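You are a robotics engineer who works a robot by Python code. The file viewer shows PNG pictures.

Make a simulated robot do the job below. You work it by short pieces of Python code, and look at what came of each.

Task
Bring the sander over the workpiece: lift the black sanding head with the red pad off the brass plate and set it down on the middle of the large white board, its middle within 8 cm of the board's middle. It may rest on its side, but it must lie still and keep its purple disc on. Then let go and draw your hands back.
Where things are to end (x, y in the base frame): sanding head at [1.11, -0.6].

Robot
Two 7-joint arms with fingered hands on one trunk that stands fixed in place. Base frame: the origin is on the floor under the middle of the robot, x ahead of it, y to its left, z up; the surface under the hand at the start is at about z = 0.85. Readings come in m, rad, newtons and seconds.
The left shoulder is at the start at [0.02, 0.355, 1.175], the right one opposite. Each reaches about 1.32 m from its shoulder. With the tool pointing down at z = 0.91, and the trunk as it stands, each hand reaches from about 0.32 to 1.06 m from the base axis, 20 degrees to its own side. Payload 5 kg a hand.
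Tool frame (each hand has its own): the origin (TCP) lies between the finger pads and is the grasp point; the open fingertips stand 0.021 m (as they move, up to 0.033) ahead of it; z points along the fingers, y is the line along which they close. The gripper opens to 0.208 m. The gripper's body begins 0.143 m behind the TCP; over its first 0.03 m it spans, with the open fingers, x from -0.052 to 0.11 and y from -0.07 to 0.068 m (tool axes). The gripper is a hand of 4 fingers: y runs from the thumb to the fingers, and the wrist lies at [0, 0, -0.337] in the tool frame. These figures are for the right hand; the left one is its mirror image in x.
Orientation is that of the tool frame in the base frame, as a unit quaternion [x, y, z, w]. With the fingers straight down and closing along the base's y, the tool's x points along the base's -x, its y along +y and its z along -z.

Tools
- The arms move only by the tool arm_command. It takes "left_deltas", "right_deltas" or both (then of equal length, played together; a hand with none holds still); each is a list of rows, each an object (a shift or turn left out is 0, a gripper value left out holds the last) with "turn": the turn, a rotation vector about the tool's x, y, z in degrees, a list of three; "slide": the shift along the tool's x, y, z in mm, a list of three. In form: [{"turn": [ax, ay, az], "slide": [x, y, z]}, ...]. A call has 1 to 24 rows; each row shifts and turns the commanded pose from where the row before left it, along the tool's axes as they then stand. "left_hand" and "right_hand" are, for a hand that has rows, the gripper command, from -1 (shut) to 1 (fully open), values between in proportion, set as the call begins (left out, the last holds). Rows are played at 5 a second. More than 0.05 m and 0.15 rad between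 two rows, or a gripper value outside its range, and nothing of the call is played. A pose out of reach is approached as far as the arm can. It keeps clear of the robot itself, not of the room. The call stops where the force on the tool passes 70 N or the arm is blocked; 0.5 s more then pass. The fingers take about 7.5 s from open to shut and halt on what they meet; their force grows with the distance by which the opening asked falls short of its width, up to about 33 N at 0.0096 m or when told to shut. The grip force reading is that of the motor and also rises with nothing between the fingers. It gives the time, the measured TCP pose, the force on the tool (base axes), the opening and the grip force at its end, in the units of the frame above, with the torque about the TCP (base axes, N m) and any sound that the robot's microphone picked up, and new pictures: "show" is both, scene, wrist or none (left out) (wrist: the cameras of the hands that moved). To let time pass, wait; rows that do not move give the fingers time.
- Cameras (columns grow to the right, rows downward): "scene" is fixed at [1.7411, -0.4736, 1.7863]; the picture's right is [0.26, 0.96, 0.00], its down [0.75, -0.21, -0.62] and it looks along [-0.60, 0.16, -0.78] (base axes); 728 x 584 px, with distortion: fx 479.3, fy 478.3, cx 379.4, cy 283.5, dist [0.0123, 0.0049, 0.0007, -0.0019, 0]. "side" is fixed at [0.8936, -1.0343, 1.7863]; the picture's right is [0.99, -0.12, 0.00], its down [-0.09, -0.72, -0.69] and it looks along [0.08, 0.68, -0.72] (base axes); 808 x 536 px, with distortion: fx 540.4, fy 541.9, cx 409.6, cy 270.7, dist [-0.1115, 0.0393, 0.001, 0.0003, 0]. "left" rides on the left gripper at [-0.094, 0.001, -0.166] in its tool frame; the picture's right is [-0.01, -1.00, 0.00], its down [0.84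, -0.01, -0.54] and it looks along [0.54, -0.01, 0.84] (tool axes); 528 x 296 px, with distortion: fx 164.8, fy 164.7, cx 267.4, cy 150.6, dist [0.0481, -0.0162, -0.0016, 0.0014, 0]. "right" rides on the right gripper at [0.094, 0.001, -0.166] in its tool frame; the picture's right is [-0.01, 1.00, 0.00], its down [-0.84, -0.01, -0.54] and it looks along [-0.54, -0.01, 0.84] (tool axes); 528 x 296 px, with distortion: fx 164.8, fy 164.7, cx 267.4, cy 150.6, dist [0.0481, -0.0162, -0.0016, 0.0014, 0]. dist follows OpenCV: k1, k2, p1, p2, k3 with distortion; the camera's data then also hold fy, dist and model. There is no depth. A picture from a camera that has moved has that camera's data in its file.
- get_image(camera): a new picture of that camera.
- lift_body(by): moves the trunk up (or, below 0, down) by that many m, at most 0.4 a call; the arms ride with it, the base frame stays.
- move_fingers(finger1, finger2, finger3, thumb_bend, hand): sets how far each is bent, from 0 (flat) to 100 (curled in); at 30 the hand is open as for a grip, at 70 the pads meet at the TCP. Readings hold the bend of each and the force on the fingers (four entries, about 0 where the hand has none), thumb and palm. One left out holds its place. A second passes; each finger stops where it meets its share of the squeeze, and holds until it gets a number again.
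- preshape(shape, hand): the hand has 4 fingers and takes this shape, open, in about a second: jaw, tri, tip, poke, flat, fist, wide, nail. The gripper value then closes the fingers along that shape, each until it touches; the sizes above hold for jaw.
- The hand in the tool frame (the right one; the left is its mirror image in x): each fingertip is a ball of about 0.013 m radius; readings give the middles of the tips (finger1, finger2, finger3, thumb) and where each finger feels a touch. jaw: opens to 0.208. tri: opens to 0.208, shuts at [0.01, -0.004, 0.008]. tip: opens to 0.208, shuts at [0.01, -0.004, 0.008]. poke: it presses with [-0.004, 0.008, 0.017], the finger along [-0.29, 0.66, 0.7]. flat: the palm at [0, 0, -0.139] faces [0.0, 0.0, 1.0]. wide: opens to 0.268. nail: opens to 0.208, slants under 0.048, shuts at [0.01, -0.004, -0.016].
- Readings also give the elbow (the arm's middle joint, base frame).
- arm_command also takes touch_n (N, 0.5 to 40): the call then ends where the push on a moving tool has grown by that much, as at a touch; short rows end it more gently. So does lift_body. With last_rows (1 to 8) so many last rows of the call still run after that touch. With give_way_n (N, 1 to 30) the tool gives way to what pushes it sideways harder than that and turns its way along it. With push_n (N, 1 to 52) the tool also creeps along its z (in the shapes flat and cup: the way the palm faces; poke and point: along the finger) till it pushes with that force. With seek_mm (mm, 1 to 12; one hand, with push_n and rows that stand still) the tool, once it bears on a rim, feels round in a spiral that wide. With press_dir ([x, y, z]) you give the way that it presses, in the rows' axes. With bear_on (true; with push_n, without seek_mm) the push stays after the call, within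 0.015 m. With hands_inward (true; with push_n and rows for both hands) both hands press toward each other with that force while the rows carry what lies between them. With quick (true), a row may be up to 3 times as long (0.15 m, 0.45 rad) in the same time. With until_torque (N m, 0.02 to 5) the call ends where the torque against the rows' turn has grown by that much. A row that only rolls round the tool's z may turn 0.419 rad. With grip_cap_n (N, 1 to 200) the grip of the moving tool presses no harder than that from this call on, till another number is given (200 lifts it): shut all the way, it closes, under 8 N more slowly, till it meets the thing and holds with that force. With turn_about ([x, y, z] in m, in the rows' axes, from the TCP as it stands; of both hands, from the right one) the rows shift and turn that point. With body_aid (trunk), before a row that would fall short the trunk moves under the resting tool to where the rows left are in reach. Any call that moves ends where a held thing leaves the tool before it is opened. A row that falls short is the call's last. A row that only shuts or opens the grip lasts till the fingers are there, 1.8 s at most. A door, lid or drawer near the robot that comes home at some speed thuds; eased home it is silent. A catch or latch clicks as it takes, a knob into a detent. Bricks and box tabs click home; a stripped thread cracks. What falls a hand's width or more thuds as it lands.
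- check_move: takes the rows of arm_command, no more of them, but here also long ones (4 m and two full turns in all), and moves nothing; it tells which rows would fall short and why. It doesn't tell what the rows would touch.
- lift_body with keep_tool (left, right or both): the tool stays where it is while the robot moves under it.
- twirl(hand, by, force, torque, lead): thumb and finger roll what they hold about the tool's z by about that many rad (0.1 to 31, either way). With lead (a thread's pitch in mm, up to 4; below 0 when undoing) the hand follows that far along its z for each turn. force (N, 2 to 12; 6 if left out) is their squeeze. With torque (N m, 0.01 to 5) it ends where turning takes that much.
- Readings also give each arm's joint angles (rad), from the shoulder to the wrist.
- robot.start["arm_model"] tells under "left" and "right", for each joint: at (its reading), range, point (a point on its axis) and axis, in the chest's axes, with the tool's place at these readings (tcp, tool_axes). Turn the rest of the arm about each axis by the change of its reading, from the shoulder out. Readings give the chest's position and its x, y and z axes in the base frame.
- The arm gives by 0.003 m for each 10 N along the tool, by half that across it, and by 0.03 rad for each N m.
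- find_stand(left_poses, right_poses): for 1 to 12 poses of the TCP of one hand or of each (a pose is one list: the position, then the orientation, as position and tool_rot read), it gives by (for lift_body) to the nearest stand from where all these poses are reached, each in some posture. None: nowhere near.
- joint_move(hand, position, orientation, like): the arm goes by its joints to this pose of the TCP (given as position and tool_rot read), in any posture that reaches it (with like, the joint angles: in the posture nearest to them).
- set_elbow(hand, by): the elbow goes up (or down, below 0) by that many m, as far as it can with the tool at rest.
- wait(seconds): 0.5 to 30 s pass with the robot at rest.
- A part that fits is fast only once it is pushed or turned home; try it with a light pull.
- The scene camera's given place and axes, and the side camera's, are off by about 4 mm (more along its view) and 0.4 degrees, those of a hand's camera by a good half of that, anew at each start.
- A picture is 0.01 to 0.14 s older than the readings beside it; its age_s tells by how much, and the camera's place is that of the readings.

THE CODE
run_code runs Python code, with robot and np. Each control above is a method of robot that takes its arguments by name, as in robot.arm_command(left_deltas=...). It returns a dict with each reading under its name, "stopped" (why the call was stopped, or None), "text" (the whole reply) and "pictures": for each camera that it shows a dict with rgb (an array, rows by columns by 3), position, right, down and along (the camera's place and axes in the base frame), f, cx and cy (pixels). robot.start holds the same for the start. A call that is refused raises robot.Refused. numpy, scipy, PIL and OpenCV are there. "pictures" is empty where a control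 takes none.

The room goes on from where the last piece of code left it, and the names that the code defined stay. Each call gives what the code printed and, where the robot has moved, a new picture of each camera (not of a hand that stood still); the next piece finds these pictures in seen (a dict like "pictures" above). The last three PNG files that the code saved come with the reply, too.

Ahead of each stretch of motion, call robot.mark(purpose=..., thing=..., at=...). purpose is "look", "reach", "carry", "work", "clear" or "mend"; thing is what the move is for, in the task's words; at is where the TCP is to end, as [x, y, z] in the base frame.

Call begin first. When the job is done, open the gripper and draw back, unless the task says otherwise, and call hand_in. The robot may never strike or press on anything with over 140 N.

Request:
begin()

```text
The code runs in /workdir/runs/start0.
clock: 0.0
left_position: [0.6724, 0.048, 1.131]
left_tool_rot: [0.122, 0.993, 0.0, 0.0]
left_force: [-0.8, -0.4, 0.0]
left_wrist_torque: [-0.02, -0.04, 0.0]
left_grip_width: 0.2078
left_finger_force: 0.0
left_shape: jaw
left_bend: [30.0, 30.0, 30.0, 30.0]
left_finger forces: [0.1, 0.1, 0.0, 0.0, 0.1, 0.0]
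left_fingertips: [[-0.0293, 0.117, 0.0081], [0.0292, 0.1166, 0.0074], [0.0289, -0.117, 0.0086], [-0.0286, -0.1177, 0.0086]]
left_joint angles: [1.789, 0.262, -1.274, 1.464, -1.388, 1.937, -0.548]
left_elbow: [0.5078, 0.4501, 1.2936]
right_position: [0.4873, -0.2998, 1.1562]
right_tool_rot: [0.122, 0.993, 0.0, 0.0]
right_force: [-0.4, 0.5, -0.1]
right_wrist_torque: [0.0, 0.02, -0.02]
right_grip_width: 0.2079
right_finger_force: 0.0
right_shape: jaw
right_bend: [30.0, 30.0, 30.0, 30.0]
right_finger forces: [0.1, 0.0, 0.1, 0.0, 0.0, 0.0]
right_fingertips: [[0.0299, 0.116, 0.0089], [-0.0291, 0.1163, 0.0094], [-0.0279, -0.1159, 0.0089], [0.0297, -0.1169, 0.0076]]
right_joint angles: [2.318, 0.864, -1.749, 2.065, -0.962, 1.695, 3.011]
right_elbow: [0.2877, -0.7188, 1.4131]
trunk travel left (down, up): [-0.553, 0.068]
chest position: [0.0011, 0.0005, 1.1751]
chest axes: [[1.0, 0.0, -0.0015], [0.0, 1.0, 0.0], [0.0015, 0.0, 1.0]]
at 0 s; pictures: scene, right, left, side
```

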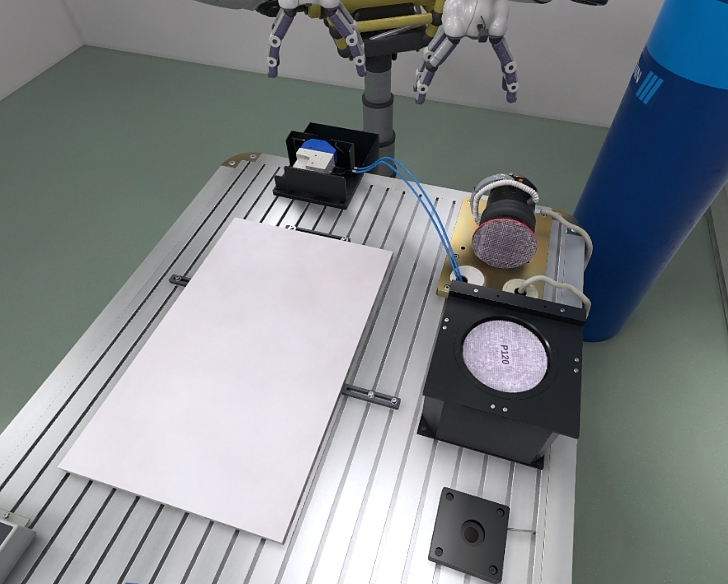

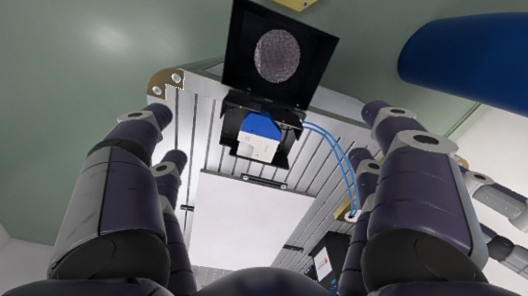

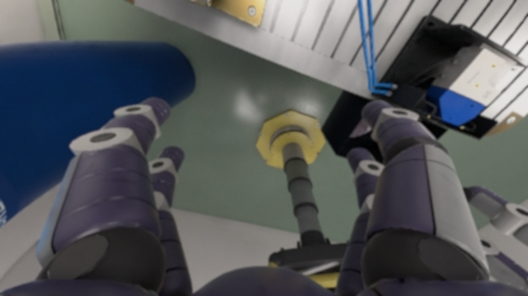

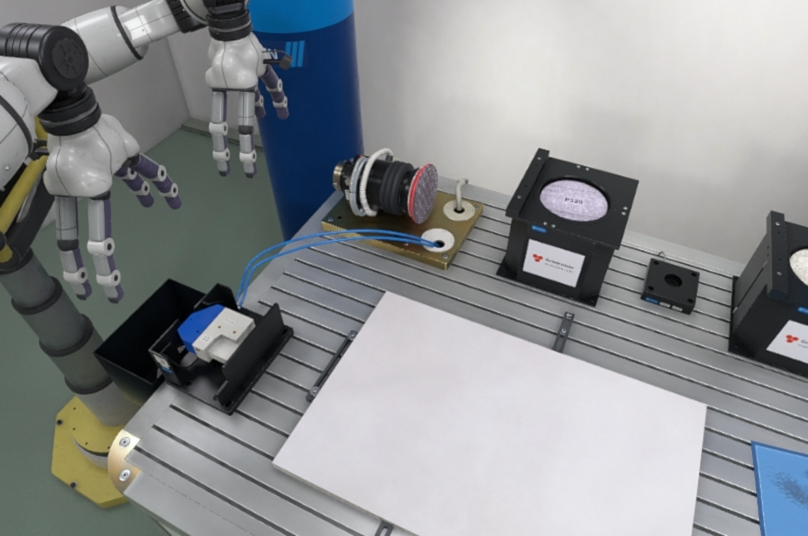

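```python
from PIL import Image
import cv2
print(robot.start.keys())
P=robot.start['pictures']
for k,v in P.items():
    print(k,{a:b for a,b in v.items() if a!='rgb'})
print(robot.start['arm_model'])
def crop(pic,box,s,name):
    im=Image.fromarray(pic['rgb']).crop(box)
    im=im.resize((im.width*s,im.height*s),Image.BICUBIC); im.save(name)
crop(P['scene'],(430,150,610,330),6,'a.png')
crop(P['side'],(305,125,505,285),6,'b.png')
```

```text
dict_keys(['stopped', 'text', 'clock', 'left_position', 'left_tool_rot', 'left_force', 'left_wrist_torque', 'left_grip_width', 'left_finger_force', 'left_shape', 'left_bend', 'left_finger forces', 'left_fingertips', 'left_joint angles', 'left_elbow', 'right_position', 'right_tool_rot', 'right_force', 'right_wrist_torque', 'right_grip_width', 'right_finger_force', 'right_shape', 'right_bend', 'right_finger forces', 'right_fingertips', 'right_joint angles', 'right_elbow', 'trunk travel left (down, up)', 'chest position', 'chest axes', 'pictures', 'arm_model'])
scene {'position': array([ 1.7411, -0.4736,  1.7863]), 'right': array([0.2644, 0.9644, 0.    ]), 'down': array([ 0.7548, -0.207 , -0.6225]), 'along': array([-0.6003,  0.1646, -0.7826]), 'f': 479.3, 'cx': 379.4, 'cy': 283.5, 'fy': 478.3, 'dist': array([ 0.0123,  0.0049,  0.0007, -0.0019,  0.    ]), 'model': 'radial', 'age_s': 0.087}
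right {'position': array([ 0.3957, -0.2753,  1.3217]), 'right': array([ 2.549e-01,  9.670e-01, -9.000e-04]), 'down': array([ 0.8143, -0.2141,  0.5396]), 'along': array([ 0.5216, -0.1383, -0.8419]), 'f': 164.8, 'cx': 267.4, 'cy': 150.6, 'fy': 164.7, 'dist': array([ 0.0481, -0.0162, -0.0016,  0.0014,  0.    ]), 'model': 'radial', 'age_s': 0.09}
left {'position': array([0.7644, 0.027 , 1.2976]), 'right': array([-0.2263, -0.9741,  0.0012]), 'down': array([-0.8206,  0.1913,  0.5386]), 'along': array([-0.5249,  0.121 , -0.8425]), 'f': 164.8, 'cx': 267.4, 'cy': 150.6, 'fy': 164.7, 'dist': array([ 0.0481, -0.0162, -0.0016,  0.0014,  0.    ]), 'model': 'radial', 'age_s': 0.074}
side {'position': array([ 0.8936, -1.0343,  1.7863]), 'right': array([ 0.9931, -0.1176,  0.    ]), 'down': array([-0.0852, -0.7198, -0.6889]), 'along': array([ 0.081 ,  0.6841, -0.7249]), 'f': 540.4, 'cx': 409.6, 'cy': 270.7, 'fy': 541.9, 'dist': array([-0.1115,  0.0393,  0.001 ,  0.0003,  0.    ]), 'model': 'radial', 'age_s': 0.07}
{'left': {'at': [1.78861, 0.2625, -1.27496, 1.46398, -1.38754, 1.93714, -0.54786], 'range': [[-1.15192, 2.96706], [-0.40143, 2.56563], [-2.56563, 2.56563], [0.03491, 2.51327], [-2.86234, 2.86234], [-2.00713, 2.00713], [-3.00197, 3.00197]], 'point': [[0.02, 0.2686, 0.0], [0.02, 0.3553, 0.0], [0.1642, 0.395, 0.0319], [0.5072, 0.4532, 0.1189], [0.5833, 0.3324, 0.1793], [0.6725, 0.0474, 0.294], [0.6726, 0.0474, 0.239]], 'axis': [[0.0, -1.0, 0.0], [-0.2161, 0.0, 0.9764], [-0.9429, -0.2595, -0.2087], [0.2806, -0.2816, -0.9176], [-0.2788, 0.8909, -0.3586], [0.9542, 0.2992, 0.0014], [-0.0014, 0.0, 1.0]], 'slides': [False, False, False, False, False, False, False], 'tcp': [0.673, 0.0474, -0.0432], 'tool_axes': [[-0.9704, 0.2416, -0.0014], [0.2416, 0.9704, 0.0004], [0.0014, 0.0, -1.0]]},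 'right': {'at': [2.31797, 0.86481, -1.7483, 2.06507, -0.96203, 1.69506, 3.00999], 'range': [[-1.15192, 2.96706], [-0.40143, 2.56563], [-2.56563, 2.56563], [0.03491, 2.51327], [-2.86234, 2.86234], [-2.00713, 2.00713], [-3.00197, 3.00197]], 'point': [[0.02, -0.2686, 0.0], [0.02, -0.3553, 0.0], [0.0928, -0.4717, 0.0674], [0.2875, -0.7194, 0.2388], [0.3696, -0.594, 0.2787], [0.4859, -0.2987, 0.3186], [0.4859, -0.2987, 0.2636]], 'axis': [[0.0, -1.0, 0.0], [0.6795, 0.0, -0.7337], [0.476, -0.7609, 0.4409], [-0.5703, 0.1146, 0.8134], [0.3634, 0.9232, 0.1248], [-0.9304, 0.3664, -0.0009], [0.0011, 0.0004, -1.0]], 'slides': [False, False, False, False, False, False, False], 'tcp': [0.4862, -0.2986, -0.0186], 'tool_axes': [[-0.9705, 0.2412, -0.001], [0.2412, 0.9705, 0.0006], [0.0011, 0.0004, -1.0]]}}
at 0 s; pictures: a.png, b.png
```

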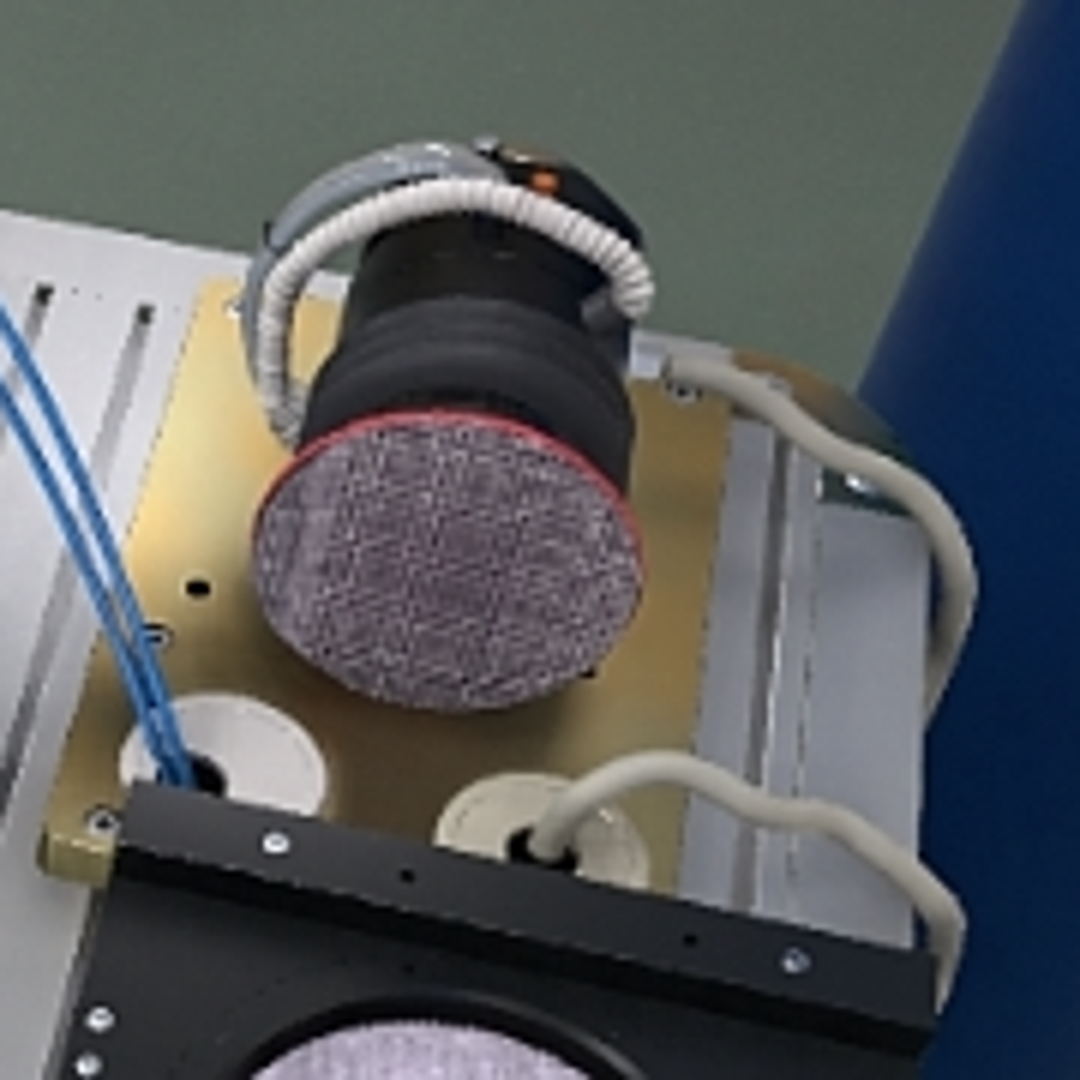

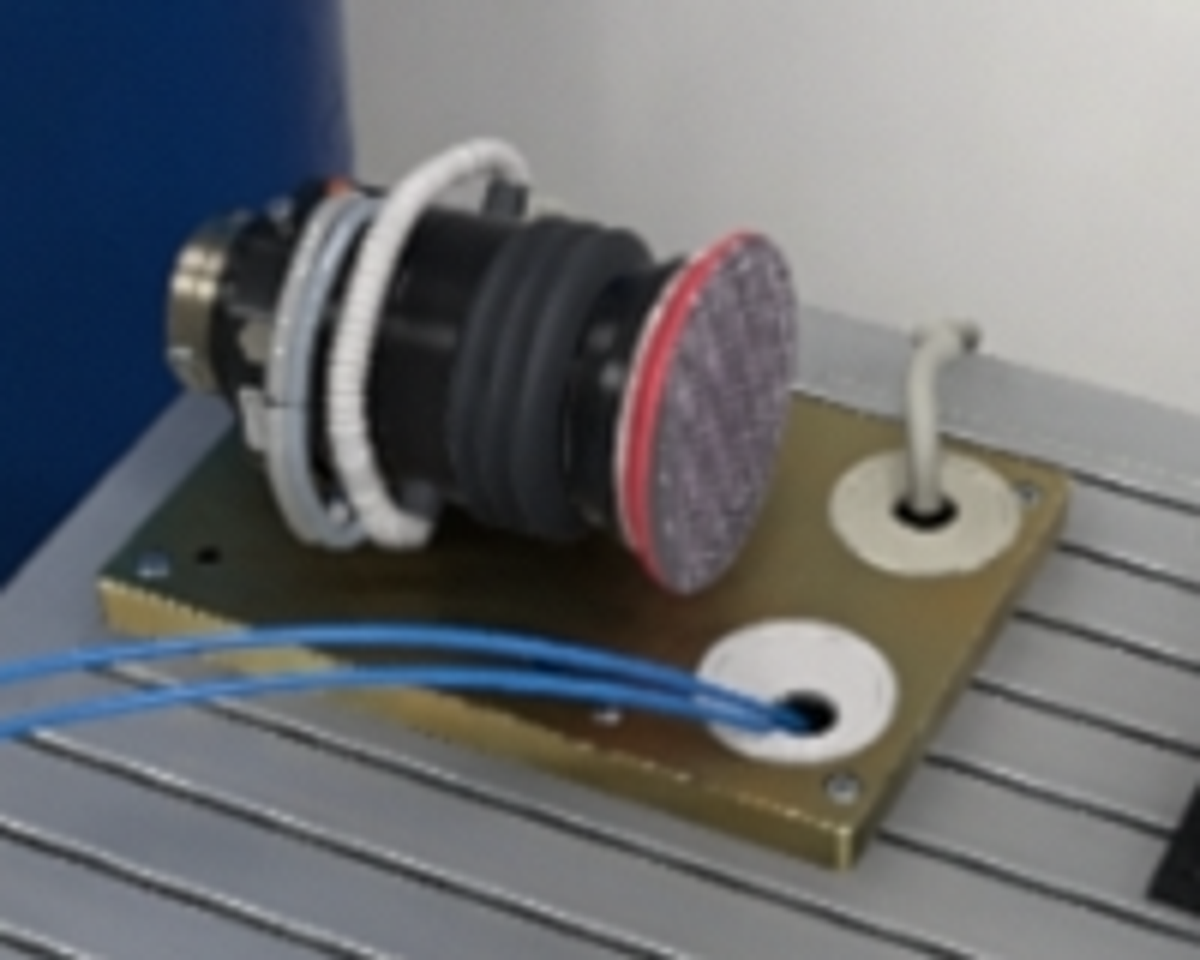

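```python
from scipy.spatial.transform import Rotation as Rot
def K(c): return np.array([[c['f'],0,c['cx']],[0,c['fy'],c['cy']],[0,0,1.]])
def RC(c): return np.array([c['right'],c['down'],c['along']])
def ray(c,uv):
    n=cv2.undistortPoints(np.array([[uv]],float),K(c),np.array(c['dist']))[0,0]
    d=RC(c).T@np.array([n[0],n[1],1.]); return np.array(c['position']),d/np.linalg.norm(d)
def proj(c,X):
    X=np.atleast_2d(X).astype(float); Y=(RC(c)@(X-c['position']).T).T
    return cv2.projectPoints(Y,np.zeros(3),np.zeros(3),K(c),np.array(c['dist']))[0][:,0]
def onz(c,uv,z):
    o,d=ray(c,uv); return o+d*(z-o[2])/d[2]
def tri(*pairs):
    A=np.zeros((3,3));b=np.zeros(3);rs=[]
    for c,uv in pairs:
        o,d=ray(c,uv);M=np.eye(3)-np.outer(d,d);A+=M;b+=M@o;rs.append((o,M))
    X=np.linalg.solve(A,b); return X.round(4),[round(float(np.linalg.norm(M@(X-o))),4) for o,M in rs]
def getp(cam):
    r=robot.get_image(camera=cam); return r['pictures'][cam]
def avg(cam,n=6):
    ps=[getp(cam) for i in range(n)]
    p=dict(ps[-1]); p['rgb']=np.mean([q['rgb'] for q in ps],0).round().astype(np.uint8); return p
S=avg('scene');D=avg('side')
sa=lambda x,y:(430+(x+.5)/6-.5,150+(y+.5)/6-.5)
sb=lambda x,y:(305+(x+.5)/6-.5,125+(y+.5)/6-.5)
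print('board')
for a,b in [((235,218),(273,462)),((392,251),(386,292)),((282,541),(706,405))]:
    print(tri((S,a),(D,b)))
print('plate corner',tri((S,sa(45,830)),(D,sb(848,828))), tri((S,sa(205,282)),(D,sb(100,578))))
print('screw',tri((S,sa(102,822)),(D,sb(842,787))))
print('orange',tri((S,sa(543,180)),(D,sb(338,187))))
print('hole',tri((S,sa(540,855)),(D,sb(922,512))))
crop(S,(455,160,560,280),9,'a.png')
crop(D,(322,138,452,238),9,'b.png')
```

```text
board
(array([ 0.6981, -0.6014,  0.8584]), [0.0014, 0.0014])
(array([ 0.9354, -0.2191,  0.8601]), [0.0009, 0.0009])
(array([ 1.5341, -0.5904,  0.8609]), [0.0004, 0.0004])
plate corner (array([ 1.0855, -0.1483,  0.8653]), [0.0005, 0.0005]) (array([0.7902, 0.0385, 0.8649]), [0.0001, 0.0001])
screw (array([ 1.0871, -0.1242,  0.8643]), [0.0005, 0.0005])
orange (array([0.9057, 0.1256, 0.9976]), [0.0011, 0.0011])
hole (array([1.15  , 0.0404, 0.8646]), [0.0005, 0.0005])
at 0 s; pictures: a.png, b.png
```

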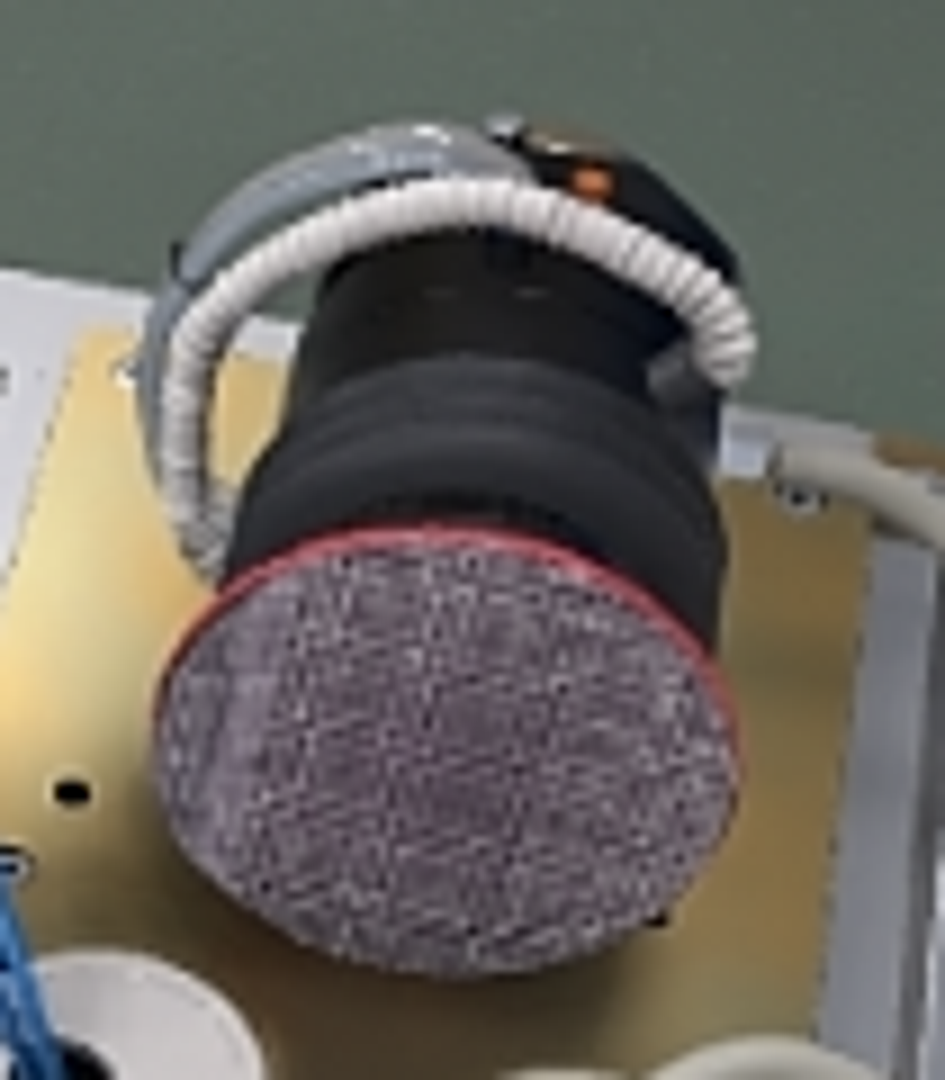

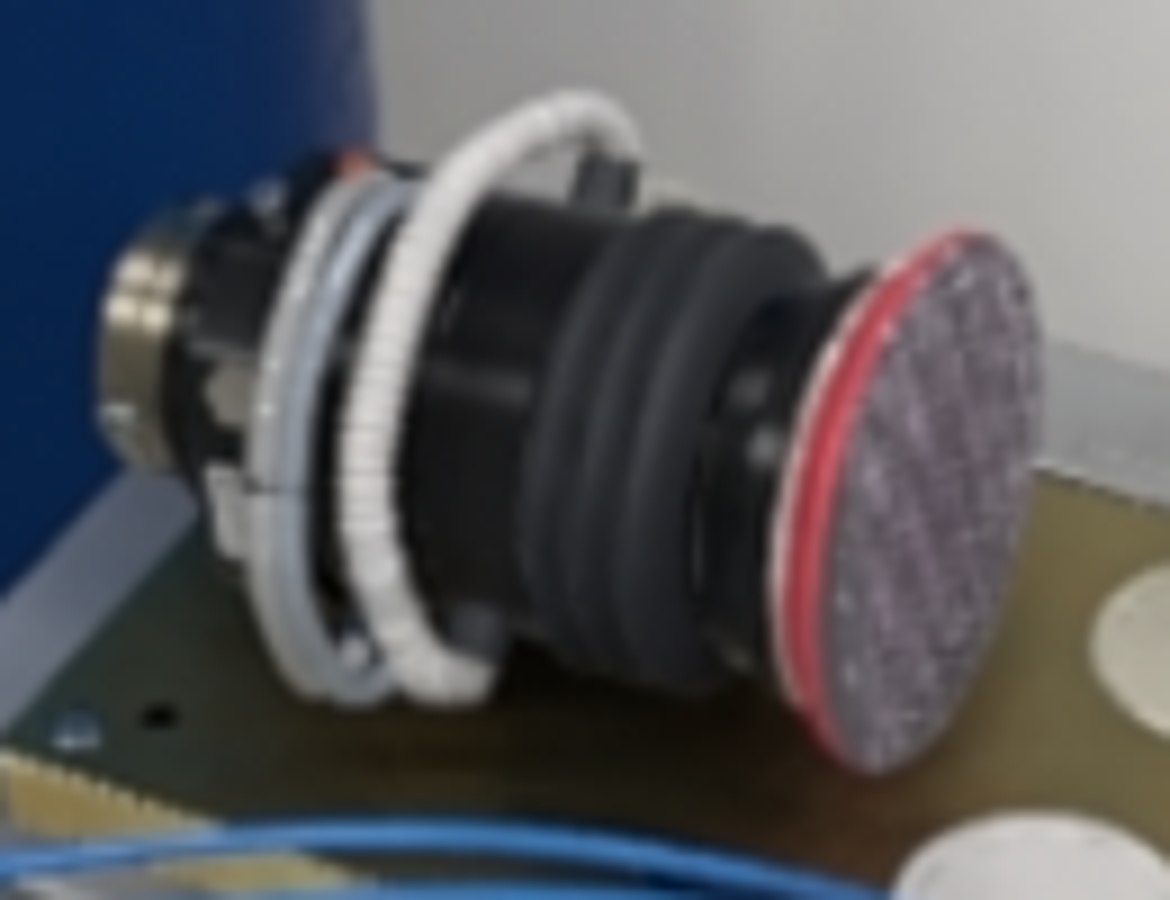

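```python
from scipy.optimize import least_squares
sa=lambda x,y:(455+(x+.5)/9-.5,160+(y+.5)/9-.5)
sb=lambda x,y:(322+(x+.5)/9-.5,138+(y+.5)/9-.5)
A=[(158,735),(185,660),(250,592),(340,552),(440,543),(540,562),(630,610),(700,682),(733,770),(715,850),(650,918),(560,962),(460,976),(360,958),(260,905),(185,820)]
B=[(985,238),(1025,270),(1044,360),(1035,470),(1005,590),(960,700),(915,755),(875,774),(840,745),(822,660),(824,560),(845,440),(885,335),(935,268)]
def circ_res(p):
    c=p[:3];n=np.array([np.cos(p[3])*np.cos(p[4]),np.sin(p[3])*np.cos(p[4]),np.sin(p[4])]);out=[]
    u=np.cross([0,0,1],n);u/=np.linalg.norm(u);v=np.cross(n,u)
    t=np.linspace(0,2*np.pi,2000);C=c+p[5]*(np.outer(np.cos(t),u)+np.outer(np.sin(t),v))
    for cam,pts,f in((S,A,sa),(D,B,sb)):
        q=proj(cam,C)
        for x in pts: out.append(np.min(np.linalg.norm(q-np.array(f(*x)),axis=1)))
    return out
c0=tri((S,sa(445,758)),(D,sb(932,505)));print(c0)
r=least_squares(circ_res,[*c0[0],-0.5,0,0.075],x_scale=[.01,.01,.01,.1,.1,.01]);print(r.x,np.degrees(r.x[3:5]),np.round(r.fun,2))
pc=r.x[:3];yaw,pit=r.x[3:5]
from PIL import ImageDraw
def frame(yaw,pit):
    n=np.array([np.cos(yaw)*np.cos(pit),np.sin(yaw)*np.cos(pit),np.sin(pit)]);u=np.cross([0,0,1],n);u/=np.linalg.norm(u);return n,u,np.cross(n,u)
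def overlay(pic,box,s,name,curves,gamma=1):
    a=(255*(pic['rgb']/255.)**gamma).astype(np.uint8)
    im=Image.fromarray(a).crop(box);im=im.resize((im.width*s,im.height*s),Image.BICUBIC);d=ImageDraw.Draw(im)
    for C,col in curves:
        q=(proj(pic,C)+.5-np.array(box[:2]))*s-.5
        if len(q)==1: d.ellipse([q[0,0]-3,q[0,1]-3,q[0,0]+3,q[0,1]+3],fill=col)
        else: d.line([tuple(x) for x in q],fill=col,width=1)
    im.save(name)
def ring(pc,fr,s,rad):
    n,u,v=fr;t=np.linspace(0,2*np.pi,80);return pc-n*s+rad*(np.outer(np.cos(t),u)+np.outer(np.sin(t),v))
fr=frame(yaw,pit)
cur=[(ring(pc,fr,s,rad),col) for s,rad,col in[(0,r.x[5],'yellow'),(0.07,0.068,'cyan'),(0.11,0.068,'cyan'),(0.16,0.06,'lime'),(0.28,0.035,'red')]]
overlay(S,(455,160,560,280),9,'a.png',cur,.6);overlay(D,(322,138,452,238),9,'b.png',cur,.6)
```

```text
(array([1.0569, 0.0239, 0.9423]), [0.0022, 0.0022])
[ 1.05853133  0.02229226  0.94224964 -0.56905935  0.07619056  0.07455456] [-32.60469931   4.36539778] [0.01 0.29 0.09 0.45 0.48 0.36 0.06 0.12 0.28 0.16 0.35 0.16 0.05 0.29
 0.85 0.94 0.39 0.11 0.12 0.01 0.07 0.5  0.69 1.16 0.37 0.35 0.34 0.05
 0.02 0.58]
at 0 s; pictures: a.png, b.png
```

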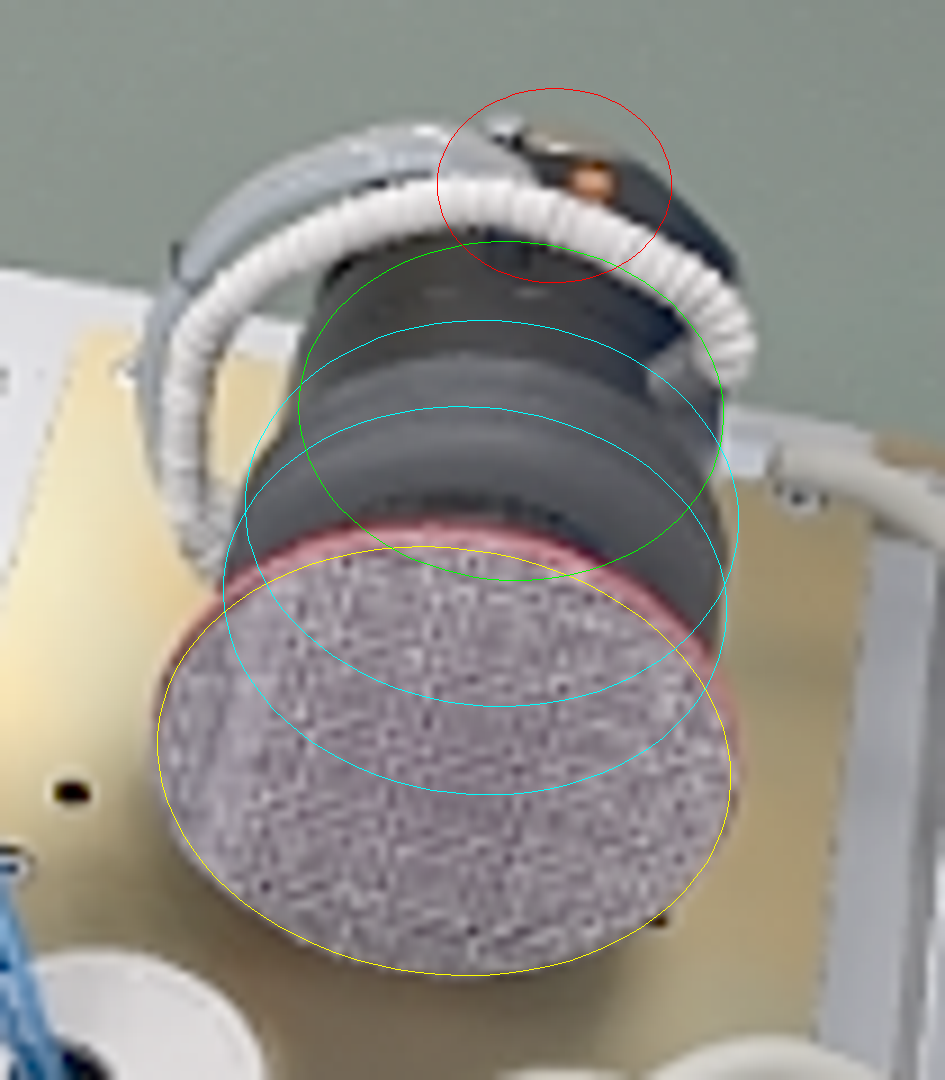

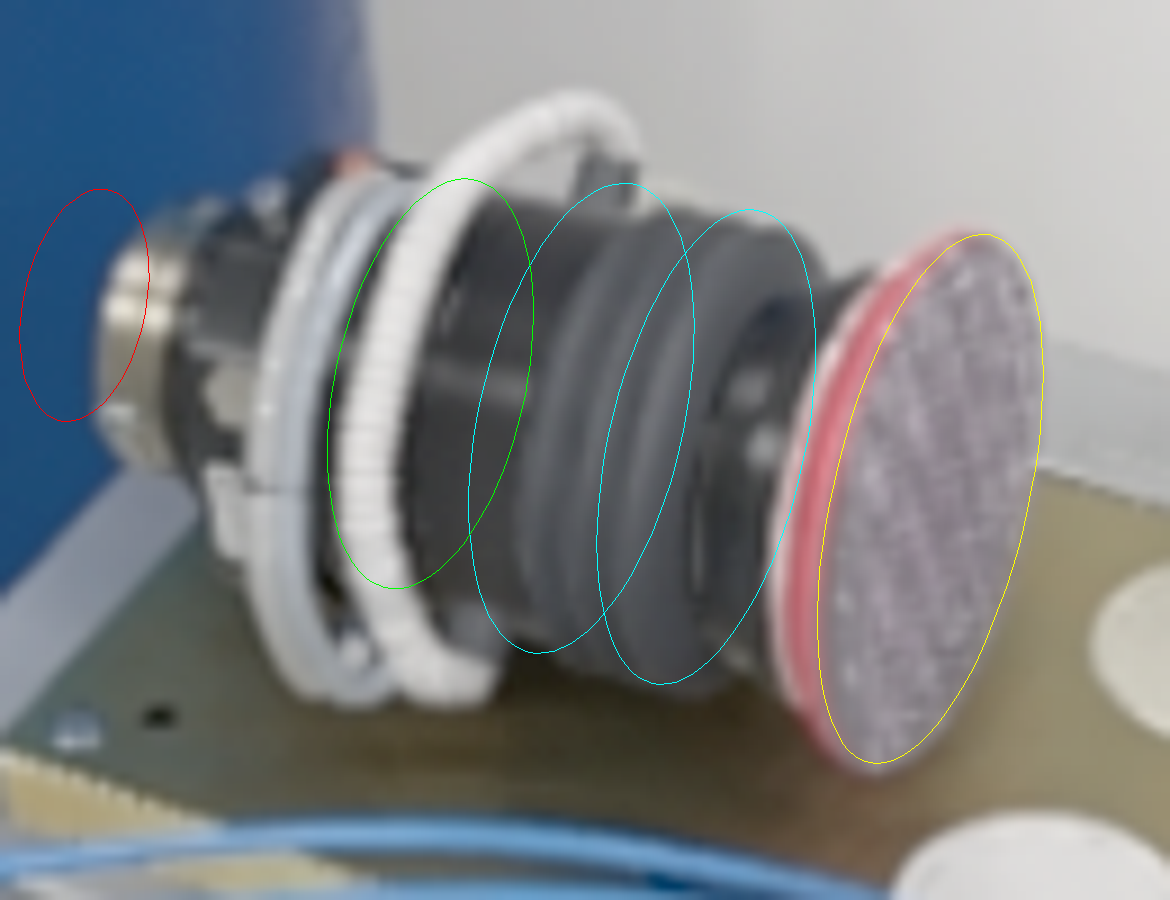

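```python
fr=frame(np.radians(-32.3),np.radians(6.0))
def loc(X):
    d=np.array(X)-pc;return np.round([-d@fr[0],d@fr[1],d@fr[2]],4)
cur=[(ring(pc,fr,s,rad),col) for s,rad,col in[(0,.075,'yellow'),(0.015,.072,'yellow'),(0.035,.055,'magenta'),(0.062,0.067,'cyan'),(0.095,0.066,'cyan'),(0.125,0.058,'lime'),(0.18,0.058,'lime'),(0.205,0.058,'orange'),(0.255,0.035,'red')]]
overlay(S,(455,160,560,280),9,'a.png',cur,.5);overlay(D,(322,138,452,238),9,'b.png',cur,.5)
for nm,a,b in [('fit top',(690,365),(608,165)),('fit base',(660,390),(603,205)),('hose low',(215,560),(470,675)),('tie',(180,280),(270,490)),('orange',(592,182),(352,165)),('bolt',(507,128),(268,195))]:
    X,e=tri((S,sa(*a)),(D,sb(*b)));print(nm,X,e,loc(X))
# white hose centre line by epipolar matching
ha=np.array([(215,560),(188,500),(184,420),(200,345),(250,282),(330,232),(420,205),(500,205),(580,228),(660,275),(715,320),(728,362)],float)
hb=np.array([(470,678),(420,665),(380,590),(366,490),(378,380),(405,280),(445,195),(500,140),(565,110),(608,125),(618,150)],float)
tt=np.linspace(0,len(ha)-1,400);had=np.c_[np.interp(tt,range(len(ha)),ha[:,0]),np.interp(tt,range(len(ha)),ha[:,1])]
for b in hb:
    res=[tri((S,sa(*a)),(D,sb(*b))) for a in had];e=np.array([x[1][0] for x in res])
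    i=np.argmin(e);print(b,had[i].round(),res[i],loc(res[i][0]))
print('board',[onz(S,p,.86).round(3) for p in [(235,218),(392,251),(282,541),(58,466)]])
```

```text
fit top [0.9777 0.1227 0.9922] [0.0002, 0.0002] [0.1161 0.0417 0.0624]
fit base [0.9755 0.1174 0.9824] [0.0003, 0.0003] [0.1161 0.036  0.0526]
hose low [0.9263 0.0211 0.895 ] [0.0013, 0.0013] [ 0.1155 -0.0717 -0.0354]
tie [0.8761 0.0207 0.9632] [0.0012, 0.0012] [ 0.1503 -0.0988  0.0369]
orange [0.9051 0.127  0.9962] [0.001, 0.001] [0.179  0.0065 0.0731]
bolt [0.8807 0.1113 0.9994] [0.0014, 0.0014] [ 0.1908 -0.0198  0.0775]
[470. 678.] [215. 560.] (array([0.926 , 0.0211, 0.8944]), [0.0017, 0.0017]) [ 0.1158 -0.0718 -0.0359]
[420. 665.] [200. 527.] (array([0.913 , 0.0222, 0.8975]), [0.0001, 0.0001]) [ 0.127  -0.0778 -0.0317]
[380. 590.] [184. 423.] (array([0.9032, 0.0154, 0.9313]), [0.0001, 0.0001]) [ 0.1281 -0.0888  0.0024]
[366. 490.] [210. 333.] (array([0.9015, 0.0186, 0.9638]), [0.0, 0.0]) [ 0.1278 -0.087   0.0351]
[378. 380.] [276. 266.] (array([0.9072, 0.0317, 0.9903]), [0.0002, 0.0002]) [ 0.1272 -0.0729  0.0617]
[405. 280.] [364. 222.] (array([0.9166, 0.0501, 1.0093]), [0.0, 0.0]) [ 0.1271 -0.0523  0.0808]
[445. 195.] [465. 205.] (array([0.9295, 0.0719, 1.0207]), [0.0001, 0.0001]) [ 0.1266 -0.027   0.0922]
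[500. 140.] [566. 224.] (array([0.9461, 0.0936, 1.0226]), [0.0, 0.0]) [0.124  0.0002 0.0938]
[565. 110.] [564. 223.] (array([0.9635, 0.0805, 1.0397]), [0.0, 0.0]) [ 0.1006 -0.0016  0.1086]
[608. 125.] [452. 205.] (array([0.9721, 0.0393, 1.0617]), [0.0, 0.0]) [ 0.0692 -0.0318  0.1274]
[618. 150.] [401. 211.] (array([0.9733, 0.0241, 1.0641]), [0.0, 0.0]) [ 0.0599 -0.044   0.1288]
board [array([ 0.701, -0.602,  0.86 ]), array([ 0.934, -0.218,  0.86 ]), array([ 1.534, -0.59 ,  0.86 ]), array([ 1.294, -0.976,  0.86 ])]
at 0 s; pictures: a.png, b.png
```

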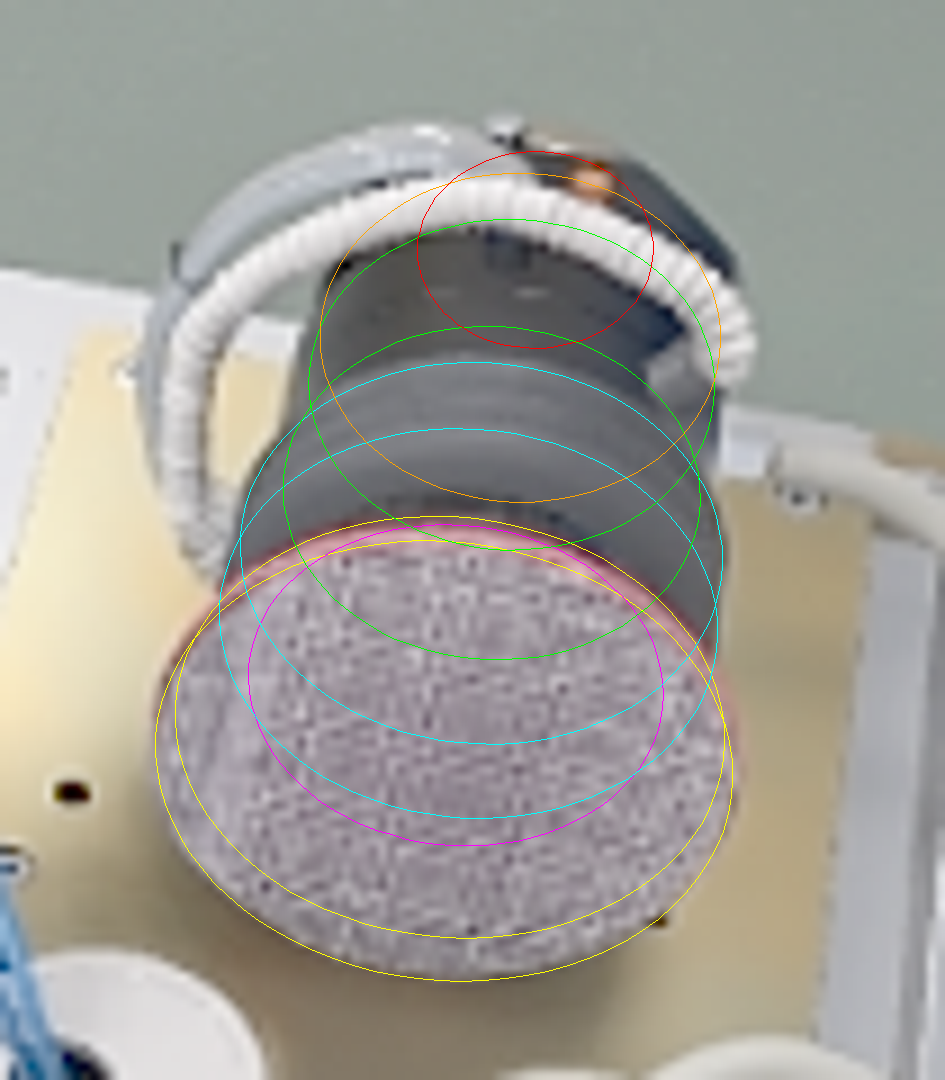

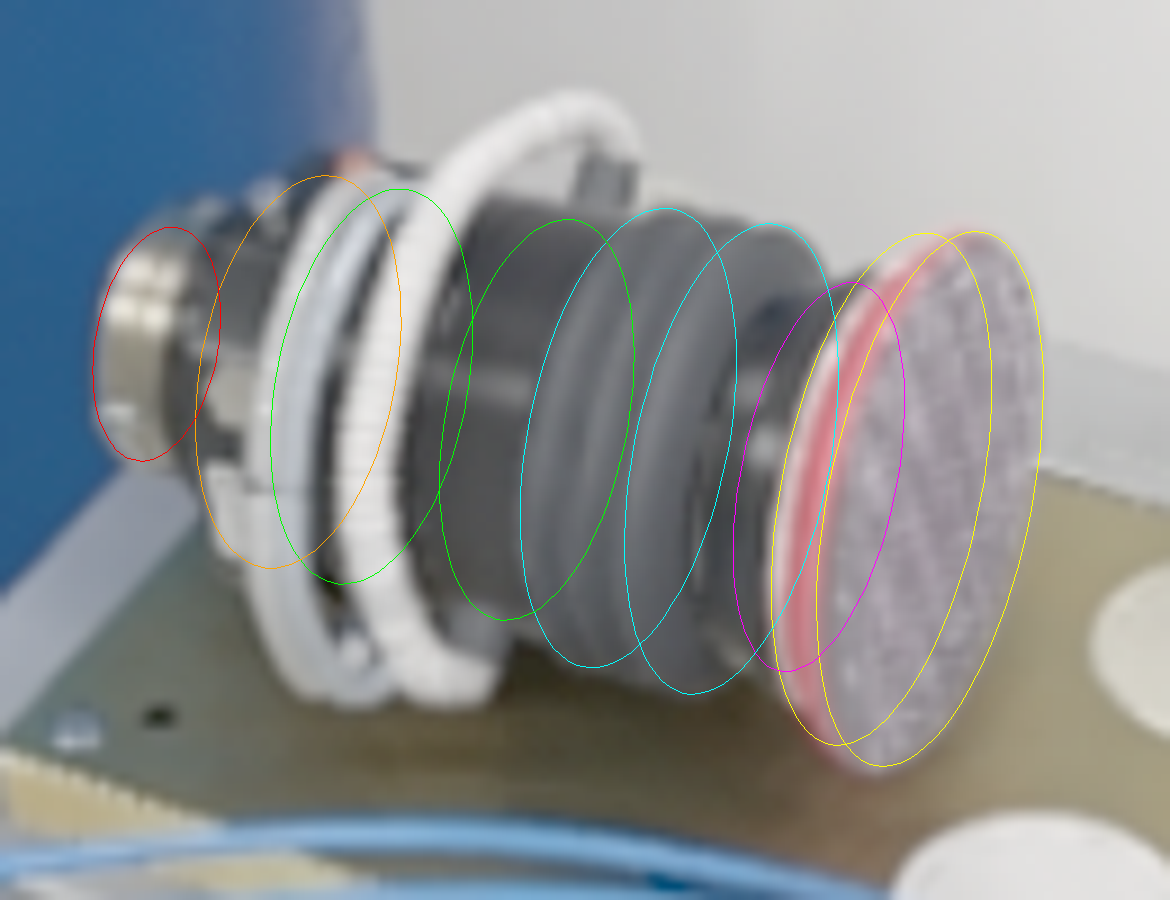

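```python
crop(S,(395,0,535,115),8,'a.png');crop(D,(30,70,200,315),5,'b.png')
def Rtool(yaw,tilt,roll=0,flip=False):
    # yaw: heading of the head's axis; tilt: fingers lean along the heading; roll: fingers lean to its left
    R0=np.array([[-1,0,0],[0,1,0],[0,0,-1.]])
    if flip: R0=R0@np.diag([-1,-1,1])
    return Rot.from_euler('z',yaw,degrees=True).as_matrix()@Rot.from_euler('x',roll,degrees=True).as_matrix()@Rot.from_euler('y',-tilt,degrees=True).as_matrix()@R0
def pose(p,R): return [float(x) for x in list(p)+list(Rot.from_matrix(R).as_quat())]
g=pc-fr[0]*0.12;print(g)
for tilt in (0,6,15,25,35):
  for roll,py in ((0,-15),(15,-50)):
    a=pose(g-[0,0,.02],Rtool(-32.3,tilt,roll));b=pose([1.11,-.6,.905],Rtool(py,tilt,roll))
    print(tilt,roll,robot.find_stand(right_poses=[a])['text'],'|',robot.find_stand(right_poses=[b])['text'])
```

```text
[0.95765556 0.08606327 0.92970623]
0 0 by: None | by: None
0 15 by: None | by: None
6 0 by: None | by: None
6 15 by: None | by: None
15 0 by: None | by: None
15 15 by: None | by: None
25 0 by: None | by: None
25 15 by: None | by: None
35 0 by: None | by: 0.0
35 15 by: -0.4 | by: 0.0
at 0 s; pictures: scene, side, a.png, b.png
```

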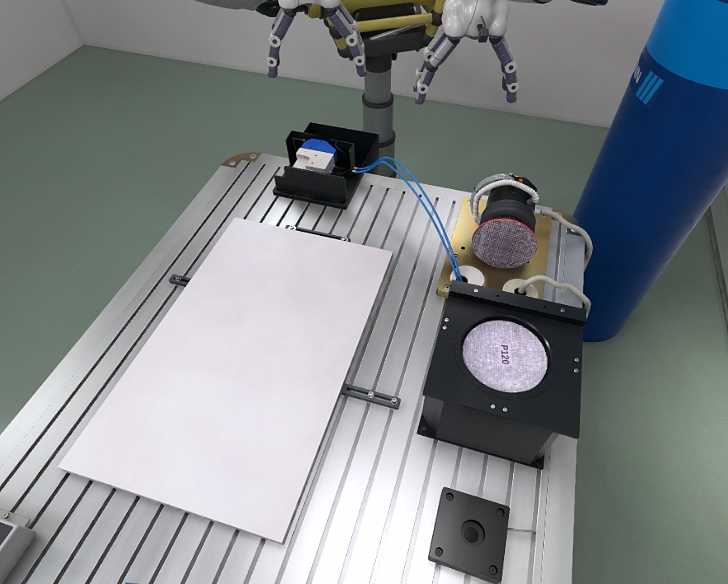

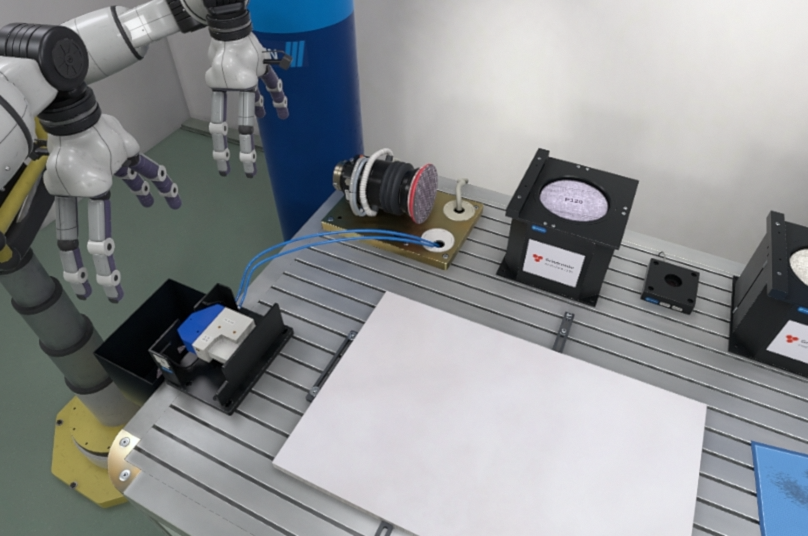

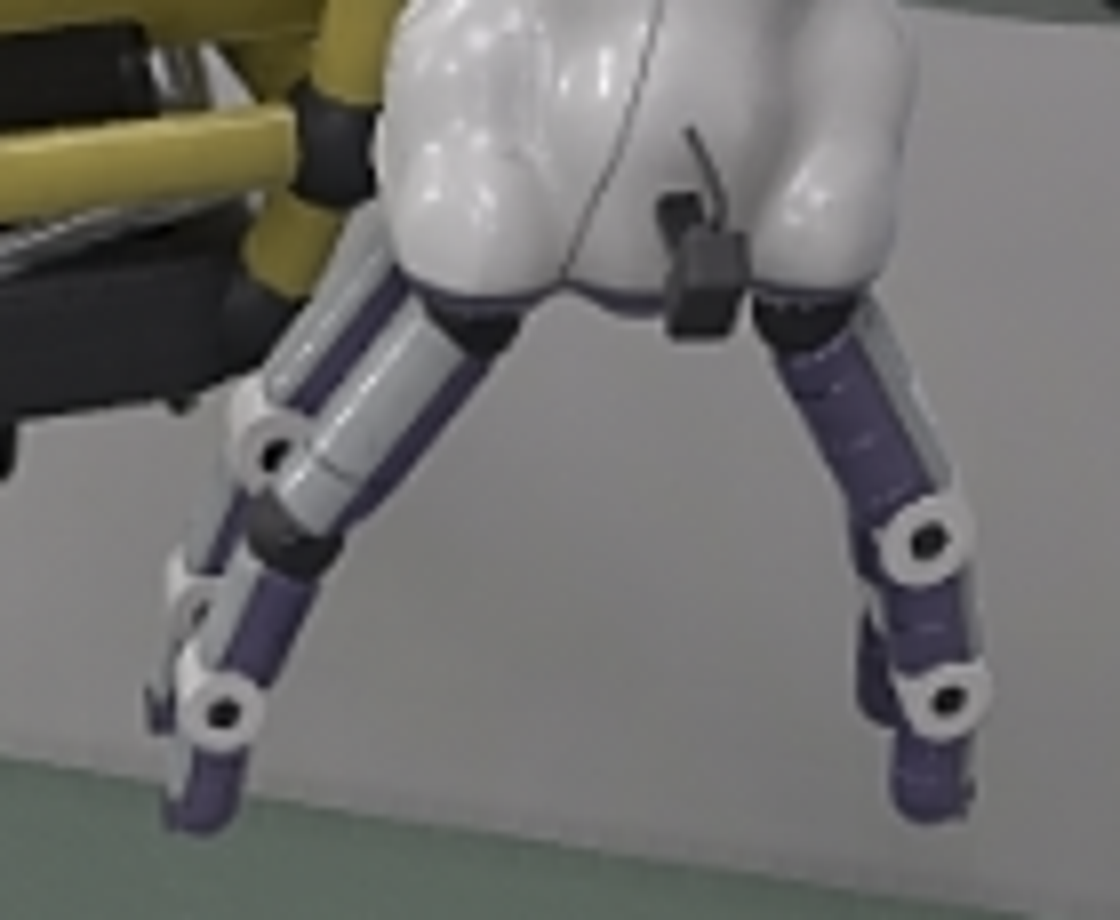

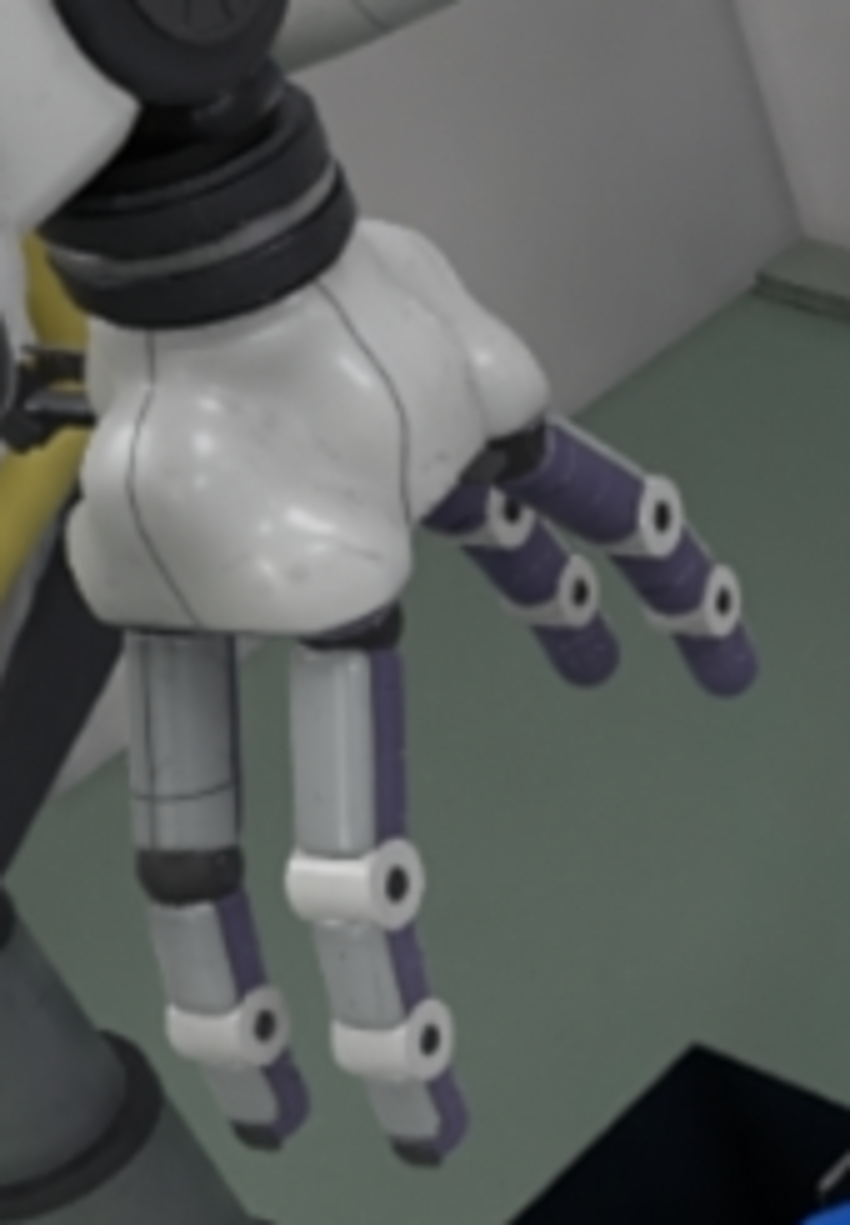

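```python
crop(S,(340,130,610,480),4,'a.png');crop(D,(220,130,660,330),3,'b.png')
print('disp top',tri((S,(451,281)),(D,(506,209))),tri((S,(586,310)),(D,(540,149))),tri((S,(423,394)),(D,(619,249))),tri((S,(579,438)),(D,(638,180))))
# column: tangent rays
def tang(c,uv):
    o,d=ray(c,uv);h=d[:2]/np.linalg.norm(d[:2]);return o[:2],np.array([-h[1],h[0]])
T=[tang(S,(610,130)),tang(S,(650,38)),tang(S,(680,252)),tang(S,(720,195)),tang(D,(360,130)),tang(D,(355,30)),tang(D,(276,210)),tang(D,(265,150))]
r=least_squares(lambda p:[abs((p[:2]-o)@n)-p[2] for o,n in T],[.7,.6,.15]);print('column',r.x,r.fun.round(3))
def ons(c,uv,s):
    o,d=ray(c,uv);n=fr[0];t=((pc-n*s)-o)@n/(d@n);return o+t*d
for p,s in[((350,690),.15),((315,685),.163),((310,600),.15),((295,490),.15),((265,490),.163),((355,650),.16),((225,510),.185)]:
    X=ons(D,sb(*p),s);print(p,X.round(3),loc(X))
ta=np.array([(356,169),(372,165),(385,158),(400,163),(415,178),(430,203),(445,235),(460,277)],float)
tt=np.linspace(0,len(ta)-1,300);tad=np.c_[np.interp(tt,range(len(ta)),ta[:,0]),np.interp(tt,range(len(ta)),ta[:,1])]
for b in [(243,280),(255,258),(290,241),(330,233),(370,230),(410,235)]:
    res=[tri((S,a),(D,b)) for a in tad];i=np.argmin([x[1][0] for x in res]);print('tube',res[i])
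AM=robot.start['arm_model'];CH=np.array(robot.start['chest position']);CA=np.array(robot.start['chest axes']).T
def fk(h,q):
    m=AM[h];R=np.eye(3);t=np.zeros(3);pts=[]
    for i in range(7):
        p=np.array(m['point'][i]);a=np.array(m['axis'][i]);a=a/np.linalg.norm(a)
        pts.append(CH+CA@(R@p+t))
        Ri=Rot.from_rotvec(a*(q[i]-m['at'][i])).as_matrix();t=t+R@(p-Ri@p);R=R@Ri
    return CH+CA@(R@np.array(m['tcp'])+t),CA@R@np.array(m['tool_axes']).T,pts
for e in (0.035,.1,.2,.3,.4,.5,.6,.7,.8):
    q=np.array(AM['right']['at']);q[3]=e;_,_,pts=fk('right',q);print(e,np.linalg.norm(pts[5]-pts[1]).round(4))
```

```text
disp top (array([ 1.2027, -0.178 ,  1.0437]), [0.0004, 0.0004]) (array([1.3406, 0.0384, 1.0458]), [0.0033, 0.0033]) (array([ 1.4119, -0.3064,  1.0269]), [0.0006, 0.0006]) (array([ 1.5501, -0.0882,  1.0274]), [0.0002, 0.0002])
column [0.7320715  0.77886441 0.1920293 ] [ 0.004  0.004  0.006  0.001 -0.007 -0.     0.001 -0.008]
(350, 690) [0.893 0.031 0.883] [ 0.15   -0.0816 -0.0435]
(315, 685) [0.883 0.039 0.879] [ 0.163  -0.08   -0.0461]
(310, 600) [0.884 0.024 0.923] [ 0.15   -0.0918 -0.004 ]
(295, 490) [0.882 0.029 0.958] [ 0.15   -0.0887  0.0313]
(265, 490) [0.874 0.039 0.951] [ 0.163  -0.0848  0.0257]
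(355, 650) [0.895 0.052 0.88 ] [ 0.16   -0.0618 -0.0461]
(225, 510) [0.862 0.057 0.931] [ 0.185  -0.0758  0.0077]
tube (array([ 0.6159, -0.1789,  0.8965]), [0.0, 0.0])
tube (array([ 0.6447, -0.1363,  0.9208]), [0.0, 0.0])
tube (array([ 0.7395, -0.181 ,  1.0048]), [0.0, 0.0])
tube (array([ 0.8299, -0.2342,  1.066 ]), [0.0, 0.0])
tube (array([ 0.9079, -0.2964,  1.1214]), [0.0, 0.0])
tube (array([ 1.0059, -0.0919,  0.9113]), [0.0004, 0.0004])
0.035 0.9813
0.1 0.9826
0.2 0.9827
0.3 0.9803
0.4 0.9754
0.5 0.9681
0.6 0.9584
0.7 0.9463
0.8 0.9318
at 0 s; pictures: a.png, b.png
```

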